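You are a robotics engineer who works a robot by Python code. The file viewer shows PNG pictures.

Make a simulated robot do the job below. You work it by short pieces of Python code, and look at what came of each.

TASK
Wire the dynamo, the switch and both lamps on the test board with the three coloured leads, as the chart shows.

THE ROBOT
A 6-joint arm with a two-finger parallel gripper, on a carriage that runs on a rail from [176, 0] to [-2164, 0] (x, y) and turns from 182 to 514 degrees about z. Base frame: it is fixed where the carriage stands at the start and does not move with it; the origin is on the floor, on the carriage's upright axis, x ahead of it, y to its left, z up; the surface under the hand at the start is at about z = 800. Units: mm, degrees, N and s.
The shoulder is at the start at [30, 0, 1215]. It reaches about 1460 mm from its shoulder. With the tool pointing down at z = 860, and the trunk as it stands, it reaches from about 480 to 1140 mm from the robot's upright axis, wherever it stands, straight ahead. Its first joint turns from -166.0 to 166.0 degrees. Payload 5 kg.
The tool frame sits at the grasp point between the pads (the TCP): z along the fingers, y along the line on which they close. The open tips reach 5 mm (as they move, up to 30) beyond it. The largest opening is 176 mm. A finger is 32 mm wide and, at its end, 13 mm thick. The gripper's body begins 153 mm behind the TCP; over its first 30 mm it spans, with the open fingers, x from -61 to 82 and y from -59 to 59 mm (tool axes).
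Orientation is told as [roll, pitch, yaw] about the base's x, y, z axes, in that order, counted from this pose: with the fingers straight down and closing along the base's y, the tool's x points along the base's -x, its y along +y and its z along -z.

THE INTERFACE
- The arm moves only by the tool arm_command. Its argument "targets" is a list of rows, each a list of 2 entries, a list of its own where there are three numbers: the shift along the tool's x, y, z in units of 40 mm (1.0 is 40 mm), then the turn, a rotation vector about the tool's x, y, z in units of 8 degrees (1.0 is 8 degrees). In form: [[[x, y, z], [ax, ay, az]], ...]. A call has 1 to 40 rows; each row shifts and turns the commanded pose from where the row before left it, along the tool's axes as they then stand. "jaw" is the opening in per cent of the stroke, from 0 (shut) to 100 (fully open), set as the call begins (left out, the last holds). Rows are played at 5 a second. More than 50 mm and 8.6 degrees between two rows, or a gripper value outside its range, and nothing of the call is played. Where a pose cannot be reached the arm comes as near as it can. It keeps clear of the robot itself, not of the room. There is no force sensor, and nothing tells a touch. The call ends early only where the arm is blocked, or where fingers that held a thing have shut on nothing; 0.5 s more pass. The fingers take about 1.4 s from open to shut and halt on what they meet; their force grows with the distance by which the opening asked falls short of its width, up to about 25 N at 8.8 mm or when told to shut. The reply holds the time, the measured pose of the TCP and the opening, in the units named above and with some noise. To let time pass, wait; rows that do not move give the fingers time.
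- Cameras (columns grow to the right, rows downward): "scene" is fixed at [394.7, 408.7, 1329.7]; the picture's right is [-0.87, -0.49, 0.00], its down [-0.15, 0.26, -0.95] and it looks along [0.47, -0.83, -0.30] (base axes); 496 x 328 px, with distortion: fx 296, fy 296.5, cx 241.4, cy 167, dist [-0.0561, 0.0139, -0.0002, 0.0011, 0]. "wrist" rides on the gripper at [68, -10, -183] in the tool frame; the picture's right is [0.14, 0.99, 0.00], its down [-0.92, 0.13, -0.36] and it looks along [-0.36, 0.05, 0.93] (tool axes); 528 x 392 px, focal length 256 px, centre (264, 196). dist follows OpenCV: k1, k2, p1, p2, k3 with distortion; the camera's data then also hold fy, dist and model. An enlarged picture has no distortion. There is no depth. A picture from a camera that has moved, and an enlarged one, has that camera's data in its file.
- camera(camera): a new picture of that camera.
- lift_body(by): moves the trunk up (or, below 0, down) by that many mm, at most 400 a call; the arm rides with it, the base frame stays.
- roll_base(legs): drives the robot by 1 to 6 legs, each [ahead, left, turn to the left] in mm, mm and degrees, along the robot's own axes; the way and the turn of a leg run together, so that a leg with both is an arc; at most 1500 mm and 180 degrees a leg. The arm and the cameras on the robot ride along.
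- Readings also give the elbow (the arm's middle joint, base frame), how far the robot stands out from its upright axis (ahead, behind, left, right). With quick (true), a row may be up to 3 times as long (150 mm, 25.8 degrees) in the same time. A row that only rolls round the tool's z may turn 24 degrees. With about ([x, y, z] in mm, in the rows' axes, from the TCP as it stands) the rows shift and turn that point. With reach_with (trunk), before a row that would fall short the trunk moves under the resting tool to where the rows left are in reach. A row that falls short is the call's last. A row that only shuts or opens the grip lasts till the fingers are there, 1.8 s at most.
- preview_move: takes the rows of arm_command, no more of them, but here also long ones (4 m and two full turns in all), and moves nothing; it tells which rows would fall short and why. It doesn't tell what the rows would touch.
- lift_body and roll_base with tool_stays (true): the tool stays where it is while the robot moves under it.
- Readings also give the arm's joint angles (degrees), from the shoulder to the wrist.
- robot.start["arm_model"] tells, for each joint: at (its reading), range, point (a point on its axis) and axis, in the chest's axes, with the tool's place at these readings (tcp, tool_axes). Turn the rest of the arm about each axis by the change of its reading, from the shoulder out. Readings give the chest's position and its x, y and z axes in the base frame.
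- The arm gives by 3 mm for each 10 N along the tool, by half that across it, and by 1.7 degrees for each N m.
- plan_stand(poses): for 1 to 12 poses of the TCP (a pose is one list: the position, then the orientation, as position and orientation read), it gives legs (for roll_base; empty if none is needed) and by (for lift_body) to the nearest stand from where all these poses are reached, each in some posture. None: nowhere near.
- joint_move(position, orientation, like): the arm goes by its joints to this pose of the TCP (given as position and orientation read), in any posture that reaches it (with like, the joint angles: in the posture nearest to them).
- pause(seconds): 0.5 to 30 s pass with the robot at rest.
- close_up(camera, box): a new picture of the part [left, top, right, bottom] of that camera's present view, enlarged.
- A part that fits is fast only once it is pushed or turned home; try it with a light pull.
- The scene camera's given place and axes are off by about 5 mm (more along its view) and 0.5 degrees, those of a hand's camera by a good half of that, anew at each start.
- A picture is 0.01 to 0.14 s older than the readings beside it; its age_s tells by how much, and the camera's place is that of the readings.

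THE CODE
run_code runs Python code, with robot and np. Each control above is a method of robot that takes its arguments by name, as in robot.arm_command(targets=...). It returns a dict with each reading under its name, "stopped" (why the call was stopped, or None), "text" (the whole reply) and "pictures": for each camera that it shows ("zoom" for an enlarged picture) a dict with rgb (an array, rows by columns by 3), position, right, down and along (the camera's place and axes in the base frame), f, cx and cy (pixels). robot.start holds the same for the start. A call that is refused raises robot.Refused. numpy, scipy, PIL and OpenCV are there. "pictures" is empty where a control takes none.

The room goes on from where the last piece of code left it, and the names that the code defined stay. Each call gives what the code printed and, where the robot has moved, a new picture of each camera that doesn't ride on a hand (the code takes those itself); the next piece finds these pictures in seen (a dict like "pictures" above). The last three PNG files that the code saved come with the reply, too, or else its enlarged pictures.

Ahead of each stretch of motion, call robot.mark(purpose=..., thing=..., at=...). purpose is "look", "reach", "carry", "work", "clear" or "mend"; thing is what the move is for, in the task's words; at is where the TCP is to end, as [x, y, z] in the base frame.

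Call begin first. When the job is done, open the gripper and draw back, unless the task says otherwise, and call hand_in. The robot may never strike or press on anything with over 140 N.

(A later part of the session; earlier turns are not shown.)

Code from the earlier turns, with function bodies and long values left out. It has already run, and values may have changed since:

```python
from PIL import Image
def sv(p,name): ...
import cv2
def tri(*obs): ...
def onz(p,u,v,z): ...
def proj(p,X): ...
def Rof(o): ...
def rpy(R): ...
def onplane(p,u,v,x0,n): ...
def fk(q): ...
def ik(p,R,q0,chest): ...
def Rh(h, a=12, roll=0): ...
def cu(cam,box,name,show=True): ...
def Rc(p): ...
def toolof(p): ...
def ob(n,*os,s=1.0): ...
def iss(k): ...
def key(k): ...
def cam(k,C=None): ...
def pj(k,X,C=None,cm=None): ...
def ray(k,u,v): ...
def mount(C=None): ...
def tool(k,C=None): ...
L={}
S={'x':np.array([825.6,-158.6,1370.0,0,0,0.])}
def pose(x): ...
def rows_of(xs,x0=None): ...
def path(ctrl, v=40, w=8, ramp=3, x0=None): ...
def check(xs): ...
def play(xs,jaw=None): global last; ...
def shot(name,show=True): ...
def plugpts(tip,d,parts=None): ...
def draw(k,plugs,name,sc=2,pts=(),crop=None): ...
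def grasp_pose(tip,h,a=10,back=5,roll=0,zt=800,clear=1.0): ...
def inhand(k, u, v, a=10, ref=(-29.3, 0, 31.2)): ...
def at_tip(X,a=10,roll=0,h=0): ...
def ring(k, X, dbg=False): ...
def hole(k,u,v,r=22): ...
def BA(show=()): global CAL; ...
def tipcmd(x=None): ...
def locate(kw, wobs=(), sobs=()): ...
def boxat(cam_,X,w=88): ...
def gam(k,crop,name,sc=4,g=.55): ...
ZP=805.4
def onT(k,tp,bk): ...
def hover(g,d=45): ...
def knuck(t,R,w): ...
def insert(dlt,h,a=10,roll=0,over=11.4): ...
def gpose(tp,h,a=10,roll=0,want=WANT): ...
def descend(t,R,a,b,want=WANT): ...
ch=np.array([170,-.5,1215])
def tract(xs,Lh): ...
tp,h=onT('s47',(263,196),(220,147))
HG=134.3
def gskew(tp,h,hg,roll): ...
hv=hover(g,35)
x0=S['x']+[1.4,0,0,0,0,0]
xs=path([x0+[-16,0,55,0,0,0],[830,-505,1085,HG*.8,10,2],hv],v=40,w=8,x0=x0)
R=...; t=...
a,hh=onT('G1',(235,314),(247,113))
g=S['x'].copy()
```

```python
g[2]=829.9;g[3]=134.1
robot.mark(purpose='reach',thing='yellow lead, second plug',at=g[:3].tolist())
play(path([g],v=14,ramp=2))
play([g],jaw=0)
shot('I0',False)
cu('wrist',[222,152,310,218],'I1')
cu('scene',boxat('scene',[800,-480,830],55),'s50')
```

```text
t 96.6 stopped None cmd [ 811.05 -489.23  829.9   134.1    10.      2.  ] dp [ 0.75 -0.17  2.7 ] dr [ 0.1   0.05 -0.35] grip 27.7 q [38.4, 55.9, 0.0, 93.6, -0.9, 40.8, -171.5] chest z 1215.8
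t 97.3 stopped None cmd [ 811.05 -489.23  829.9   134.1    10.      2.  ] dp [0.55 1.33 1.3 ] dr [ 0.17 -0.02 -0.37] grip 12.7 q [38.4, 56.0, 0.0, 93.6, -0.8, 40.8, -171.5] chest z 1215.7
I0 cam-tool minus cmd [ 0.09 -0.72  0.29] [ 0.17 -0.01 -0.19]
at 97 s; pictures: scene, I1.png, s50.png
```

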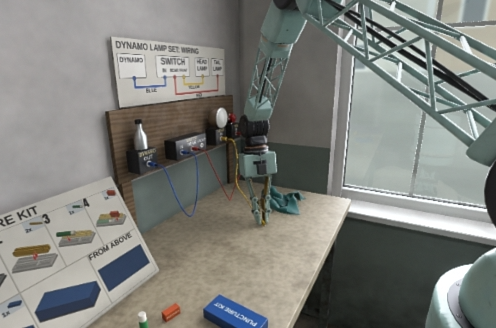

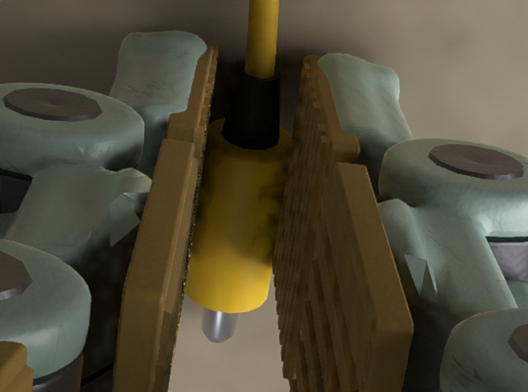

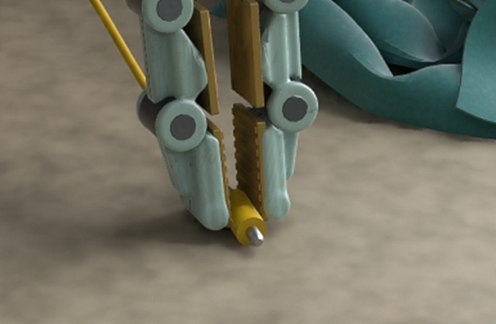

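```python
L['tmp']=onz('s50',257.5,240.5,ZP)
t,R=locate('I1',[('tmp','I1',217,337)],[('kLf','s50',183,127),('kRf','s50',294,109)])
X,e=tri(('I1',217,337),('s50',257.5,240.5));TIP=R.T@(X-t);TIP=inhand('I1',217,337,ref=TIP+[0,0,.7]);print(TIP,e,inhand('I1',261,74,ref=TIP))
OFF=np.array([-.5,1.1,0.7])
pre=at_tip(L['front']+OFF-[12,0,0],h=.5)
xs=path([S['x']+[4,-3,130,-3,0,0],[880,pre[1],1100,8,10,0],pre],v=32,w=8);check(xs)
robot.mark(purpose='carry',thing='yellow lead, second plug, to switch FRONT',at=pre[:3].tolist())
play(xs)
shot('J0')
cu('wrist',[222,160,310,226],'J1')
cu('scene',boxat('scene',L['front']+[-25,0,20],55),'s51')
```

```text
locate res [-0.  -0.3 -0.5  0.2 -0.2 -0.  -0.2 -0.1 -0.6  0.1 -0.1  0.3] tool-cmd [ 0.59 -0.98  0.49] [ 0.17 -0.05 -0.2 ]
[-30.83  -0.21  31.57] [0.0, 0.0] [12.82  0.28 23.87]
22 rows; q min [  32.92   40.02    0.     76.59   -0.9    41.28 -171.26] max [ 41.08  55.39   0.    93.52  13.79  51.21 -37.73] err 0.0 every row is in reach
t 102.3 stopped None cmd [1028.84 -499.15 1094.03    0.5    10.      0.  ] dp [ 1.16 -0.55  0.87] dr [-0.29 -0.1   0.15] grip 12.7 q [32.9, 45.7, 0.0, 76.8, 7.1, 49.3, -37.9] chest z 1215.8
J0 cam-tool minus cmd [-0.65  0.04  0.55] [-0.22  0.04  0.22]
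at 102 s; pictures: scene, J0.png, J1.png, s51.png
```

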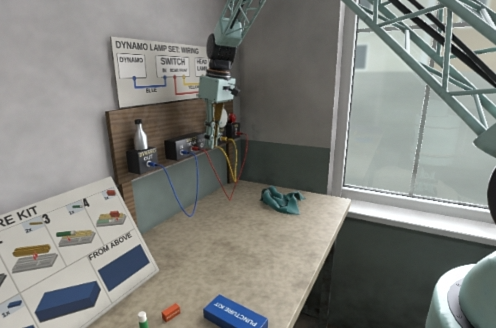

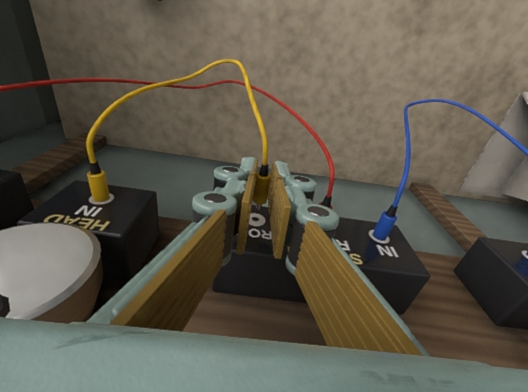

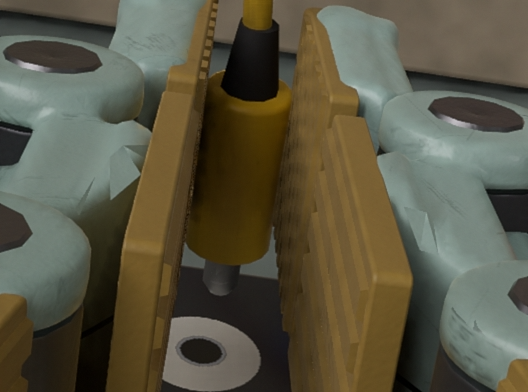

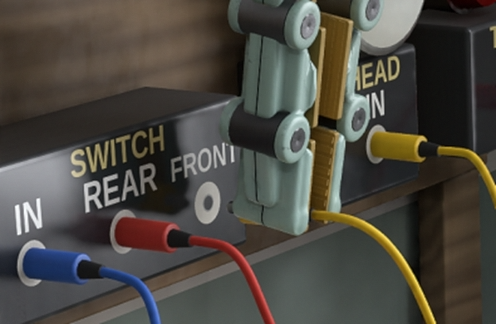

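```python
t,R=locate('J1',[('front',)+hole('J1',201,350,28)],[('kR','s51',297.5,140),('kL','s51',359,119)])
T2=inhand('J1',220,291,ref=TIP);B2=inhand('J1',258,23,ref=TIP);print(T2,B2)
print('socket - tip',L['front']-(t+R@T2),R@(T2-B2))
X,e=tri(('J1',220,291),('s51',229,207));print('tip by both',R.T@(X-t),e,L['front']-X)
Xb,e=tri(('J1',258,23),('s51',312,215));print('back by both',R.T@(Xb-t),e,X-Xb)
draw('s51',[(t+R@T2,R@(T2-B2)),(L['head']+[9.1,0,0],[1,0,0]),(L['rear']+[9.1,0,0],[1,0,0])],'o1.png',4,pts=[L['front']]+knuck(t,R,12.9),crop=[100,100,450,270])
gam('s51',[185,170,335,250],'o2.png',7,g=.7)
```

```text
hole ('J1', np.float64(201.13994743758212), np.float64(351.1215505913272)) 761
locate res [-0.3  0.1  1.2 -0.3 -0.3  0.1 -0.1  0.2  0.3 -0.4 -0.4 -0.3] tool-cmd [ 0.22 -0.29 -0.31] [-0.24  0.01  0.2 ]
[-31.03   0.28  31.6 ] [13.27 -0.21 23.79]
socket - tip [12.08 -1.32 -0.38] [44.97  1.04 -0.01]
tip by both [-30.95   0.15  32.28] [0.4, 0.4] [12.04 -1.19  0.3 ]
back by both [13.   -0.08 23.84] [0.3, 0.3] [44.74  0.78 -0.69]
at 102 s; pictures: o1.png, o2.png
```

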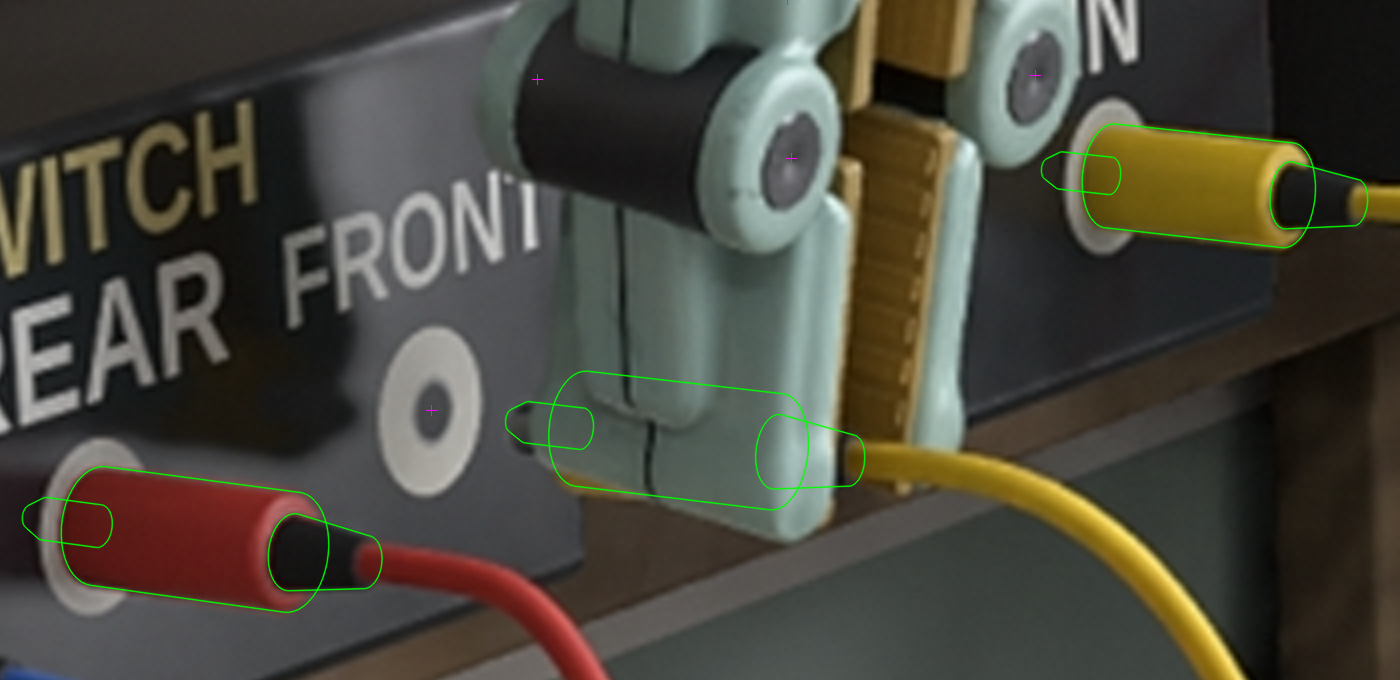

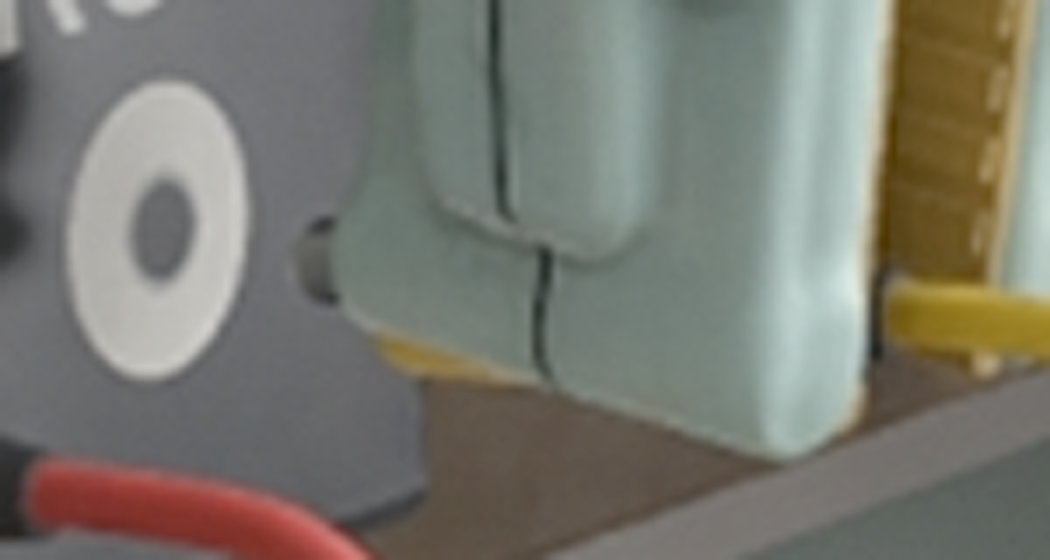

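```python
TIP=np.array([-31.2,0.27,32.3]);d=L['front']-(t+R@TIP);print(d)
xs=insert(d,-0.6,a=10.7,over=13.4);xs.insert(-1,(xs[-1]+xs[-2])/2)
robot.mark(purpose='work',thing='yellow plug into switch FRONT',at=xs[-1][:3].tolist())
play(xs)
shot('K0',False)
cu('wrist',[222,155,310,221],'K1')
cu('scene',boxat('scene',L['front']+[-25,0,20],55),'s52')
gam('K1',[160,200,310,340],'o1.png',g=.45)
```

```text
[11.79 -1.31  0.28]
t 104.4 stopped None cmd [1053.71 -499.76 1093.86   -0.6    10.7     0.  ] dp [-3.51 -1.14 -0.06] dr [ 0.31  1.2  -0.05] grip 12.7 q [32.2, 47.5, 0.0, 72.7, 6.6, 51.9, -35.2] chest z 1214.6
K0 cam-tool minus cmd [-3.27  0.3   0.88] [ 0.3   1.05 -0.11]
at 105 s; pictures: scene, K1.png, s52.png, o1.png
```

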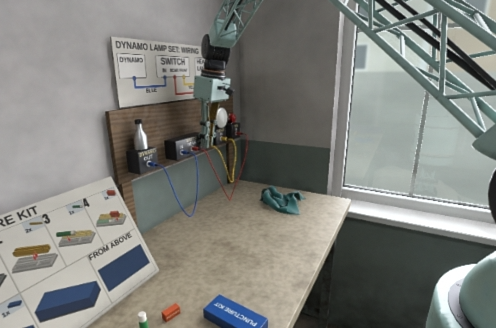

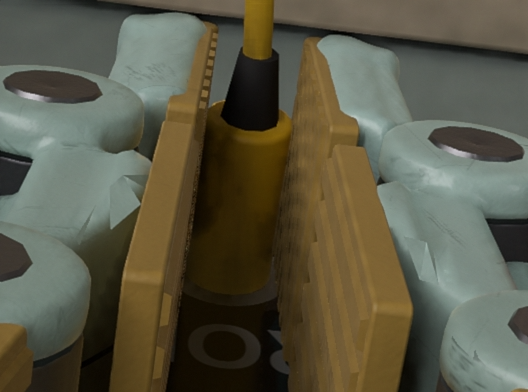

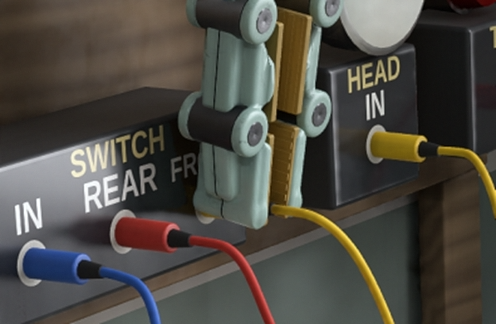

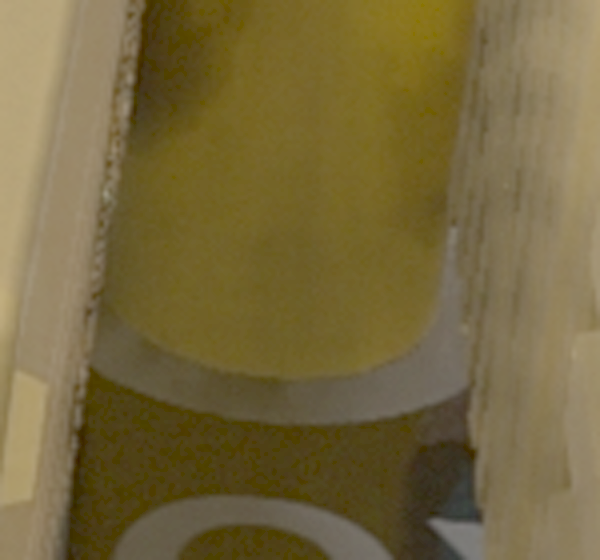

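```python
x=S['x']+[-5.6,0,0,0,0,0]
robot.mark(purpose='work',thing='yellow plug in switch FRONT, light pull',at=x[:3].tolist())
play(path([x],v=3,ramp=1))
shot('M0',False)
cu('wrist',[222,155,310,221],'M1',False)
gam('M1',[160,200,310,340],'o1.png',g=.45)
cu('wrist',boxat('M0',L['in']+[-12,0,0],70),'M2')
cu('wrist',boxat('M0',L['head']+[-12,0,0],70),'M3')
```

```text
t 105.2 stopped None cmd [1048.11 -499.76 1093.86   -0.6    10.7     0.  ] dp [2.29 0.06 0.54] dr [-0.1  -0.4  -0.22] grip 12.7 q [32.4, 46.8, 0.0, 74.5, 7.6, 49.5, -36.1] chest z 1214.7
M0 cam-tool minus cmd [ 1.8   1.23 -0.98] [-0.09 -0.27 -0.12]
at 105 s; pictures: scene, o1.png, M2.png, M3.png
```

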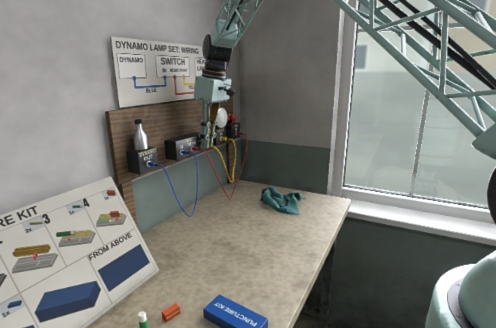

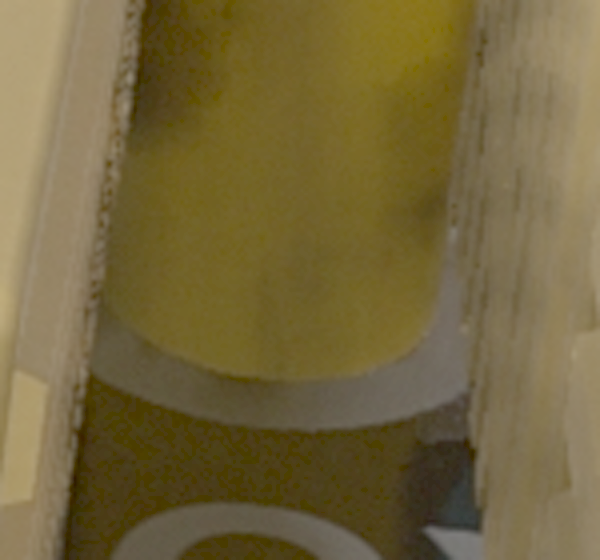

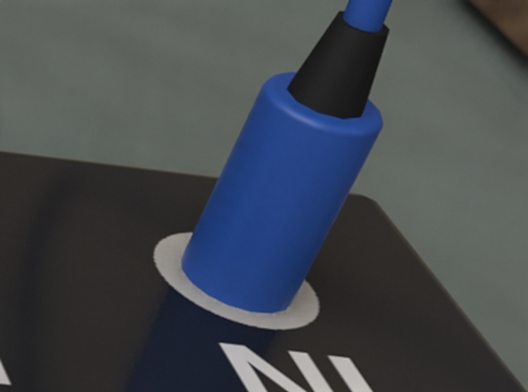

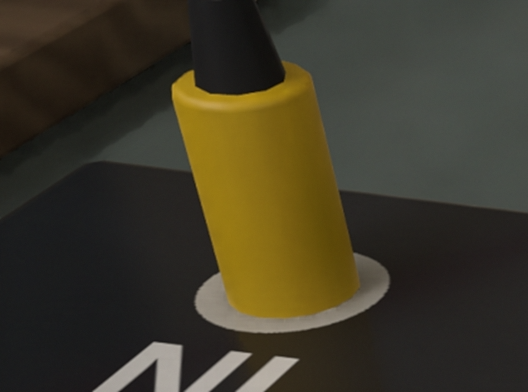

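```python
x0=S['x']+[1.4,0,0,0,0,0]
end=np.array([850,-500,1240,0,6,0.])
robot.mark(purpose='clear',thing='yellow plug in switch FRONT',at=end[:3].tolist())
play([x0],jaw=16)
play(path([x0+[-6,0,35,0,0,0],x0+[-45,0,62,0,0,0]],v=25,ramp=2))
play(path([end],v=35,ramp=2),jaw=100)
cu('scene',[105,28,305,235],'s53')
cu('scene',[128,130,211,185],'s54')
cu('scene',[183,112,253,162],'s55')
```

```text
t 106.0 stopped None cmd [1049.51 -499.76 1093.86   -0.6    10.7     0.  ] dp [ 1.29 -0.64  1.34] dr [ 0.   0.1 -0.2] grip 28.0 q [32.4, 47.1, 0.0, 73.9, 7.2, 50.3, -35.8] chest z 1214.9
t 107.9 stopped None cmd [1004.51 -499.76 1155.86   -0.6    10.7     0.  ] dp [ 1.49 -0.74 -0.06] dr [ 0.   0.1 -0.2] grip 28.0 q [33.9, 41.2, 0.0, 78.0, 7.3, 52.1, -37.2] chest z 1214.8
t 110.4 stopped None cmd [ 850. -500. 1240.    0.    6.    0.] dp [3.3 0.2 0.2] dr [ 0.1   0.1  -0.59] grip 175.8 q [39.0, 29.5, 0.0, 89.2, 4.4, 56.9, -40.9] chest z 1214.8
at 110 s; pictures: scene, s53.png, s54.png, s55.png
```

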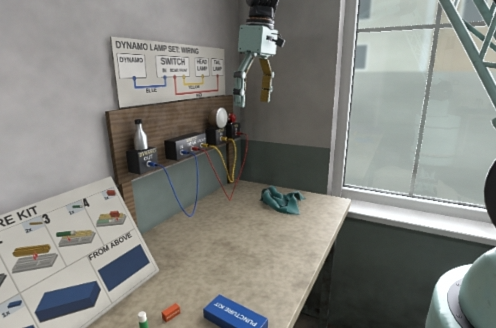

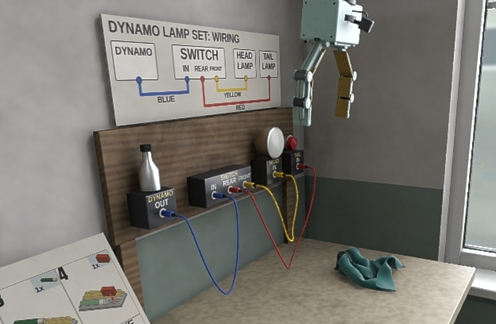

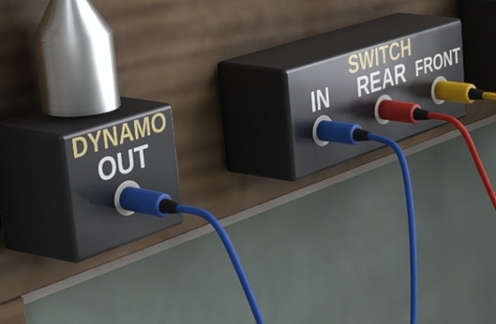

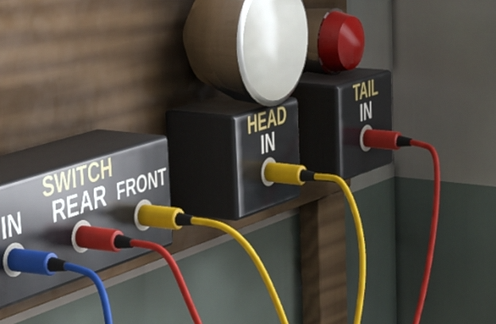

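```python
shot('N0')
ims=[]
for n in('dyn','in','rear','front','head','tail'):
    p=cu('wrist',boxat('N0',L[n]+[-15,0,0],60),'N'+n,False);ims.append(cv2.resize(p['rgb'],(396,294)))
Image.fromarray(np.vstack([np.hstack(ims[:3]),np.hstack(ims[3:])])).save('o1.png')
# gap between plug face and ring: midpoint of the body's front silhouette corners against the ring's centre
for k,n,ra,rb,ca,cb in[('m2','dyn',(139,259),(305,334),(166,274),(277,325)),('M2','in',(153,252),(319,309),(182,268),(291,306)),('D3','tail',(194,272),(339,255),(217,268),(314,258)),('M3','head',(195,302),(390,279),(227,298),(359,284))]:
    a=onplane(k,*np.mean([ra,rb],0),L[n],[1,0,0]);b=np.mean([ca,cb],0);J=pj(k,a-[1,0,0])-pj(k,a);print(n,'gap mm',round(float((b-pj(k,a))@J/(J@J)),2))
```

```text
N0 cam-tool minus cmd [1.31 0.09 0.97] [ 0.1   0.17 -0.48]
dyn gap mm -0.37
in gap mm -0.76
tail gap mm 0.12
head gap mm -0.08
at 110 s; pictures: N0.png, o1.png
```

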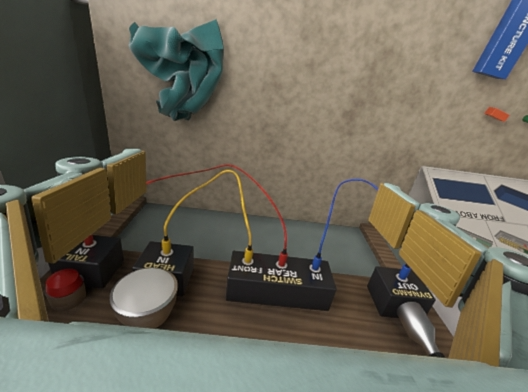

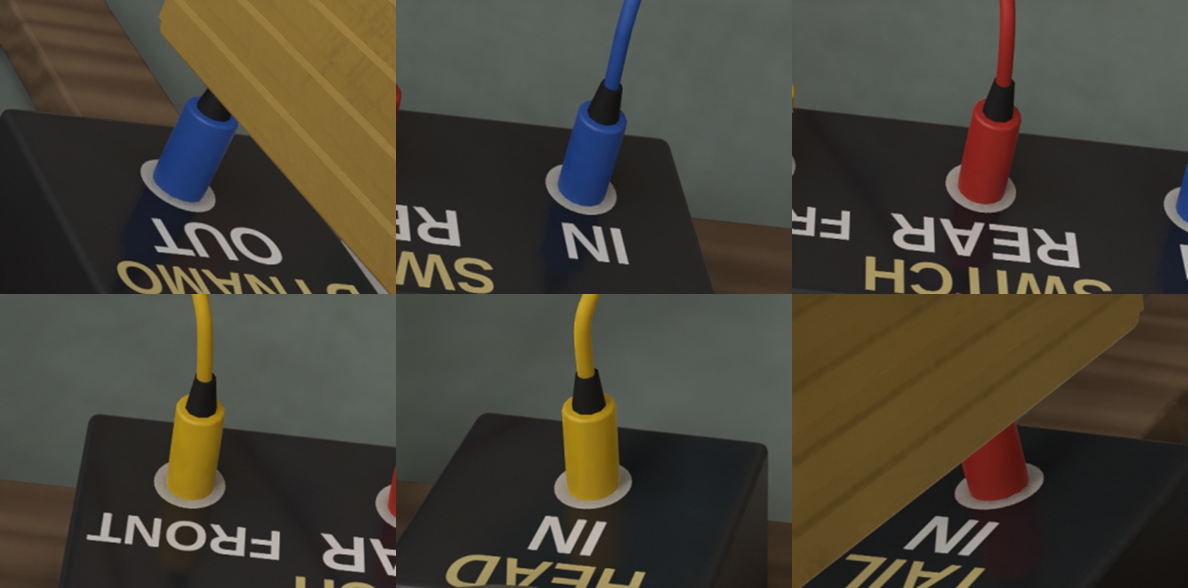

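Request:
hand_in()

```text
Handed in.
```

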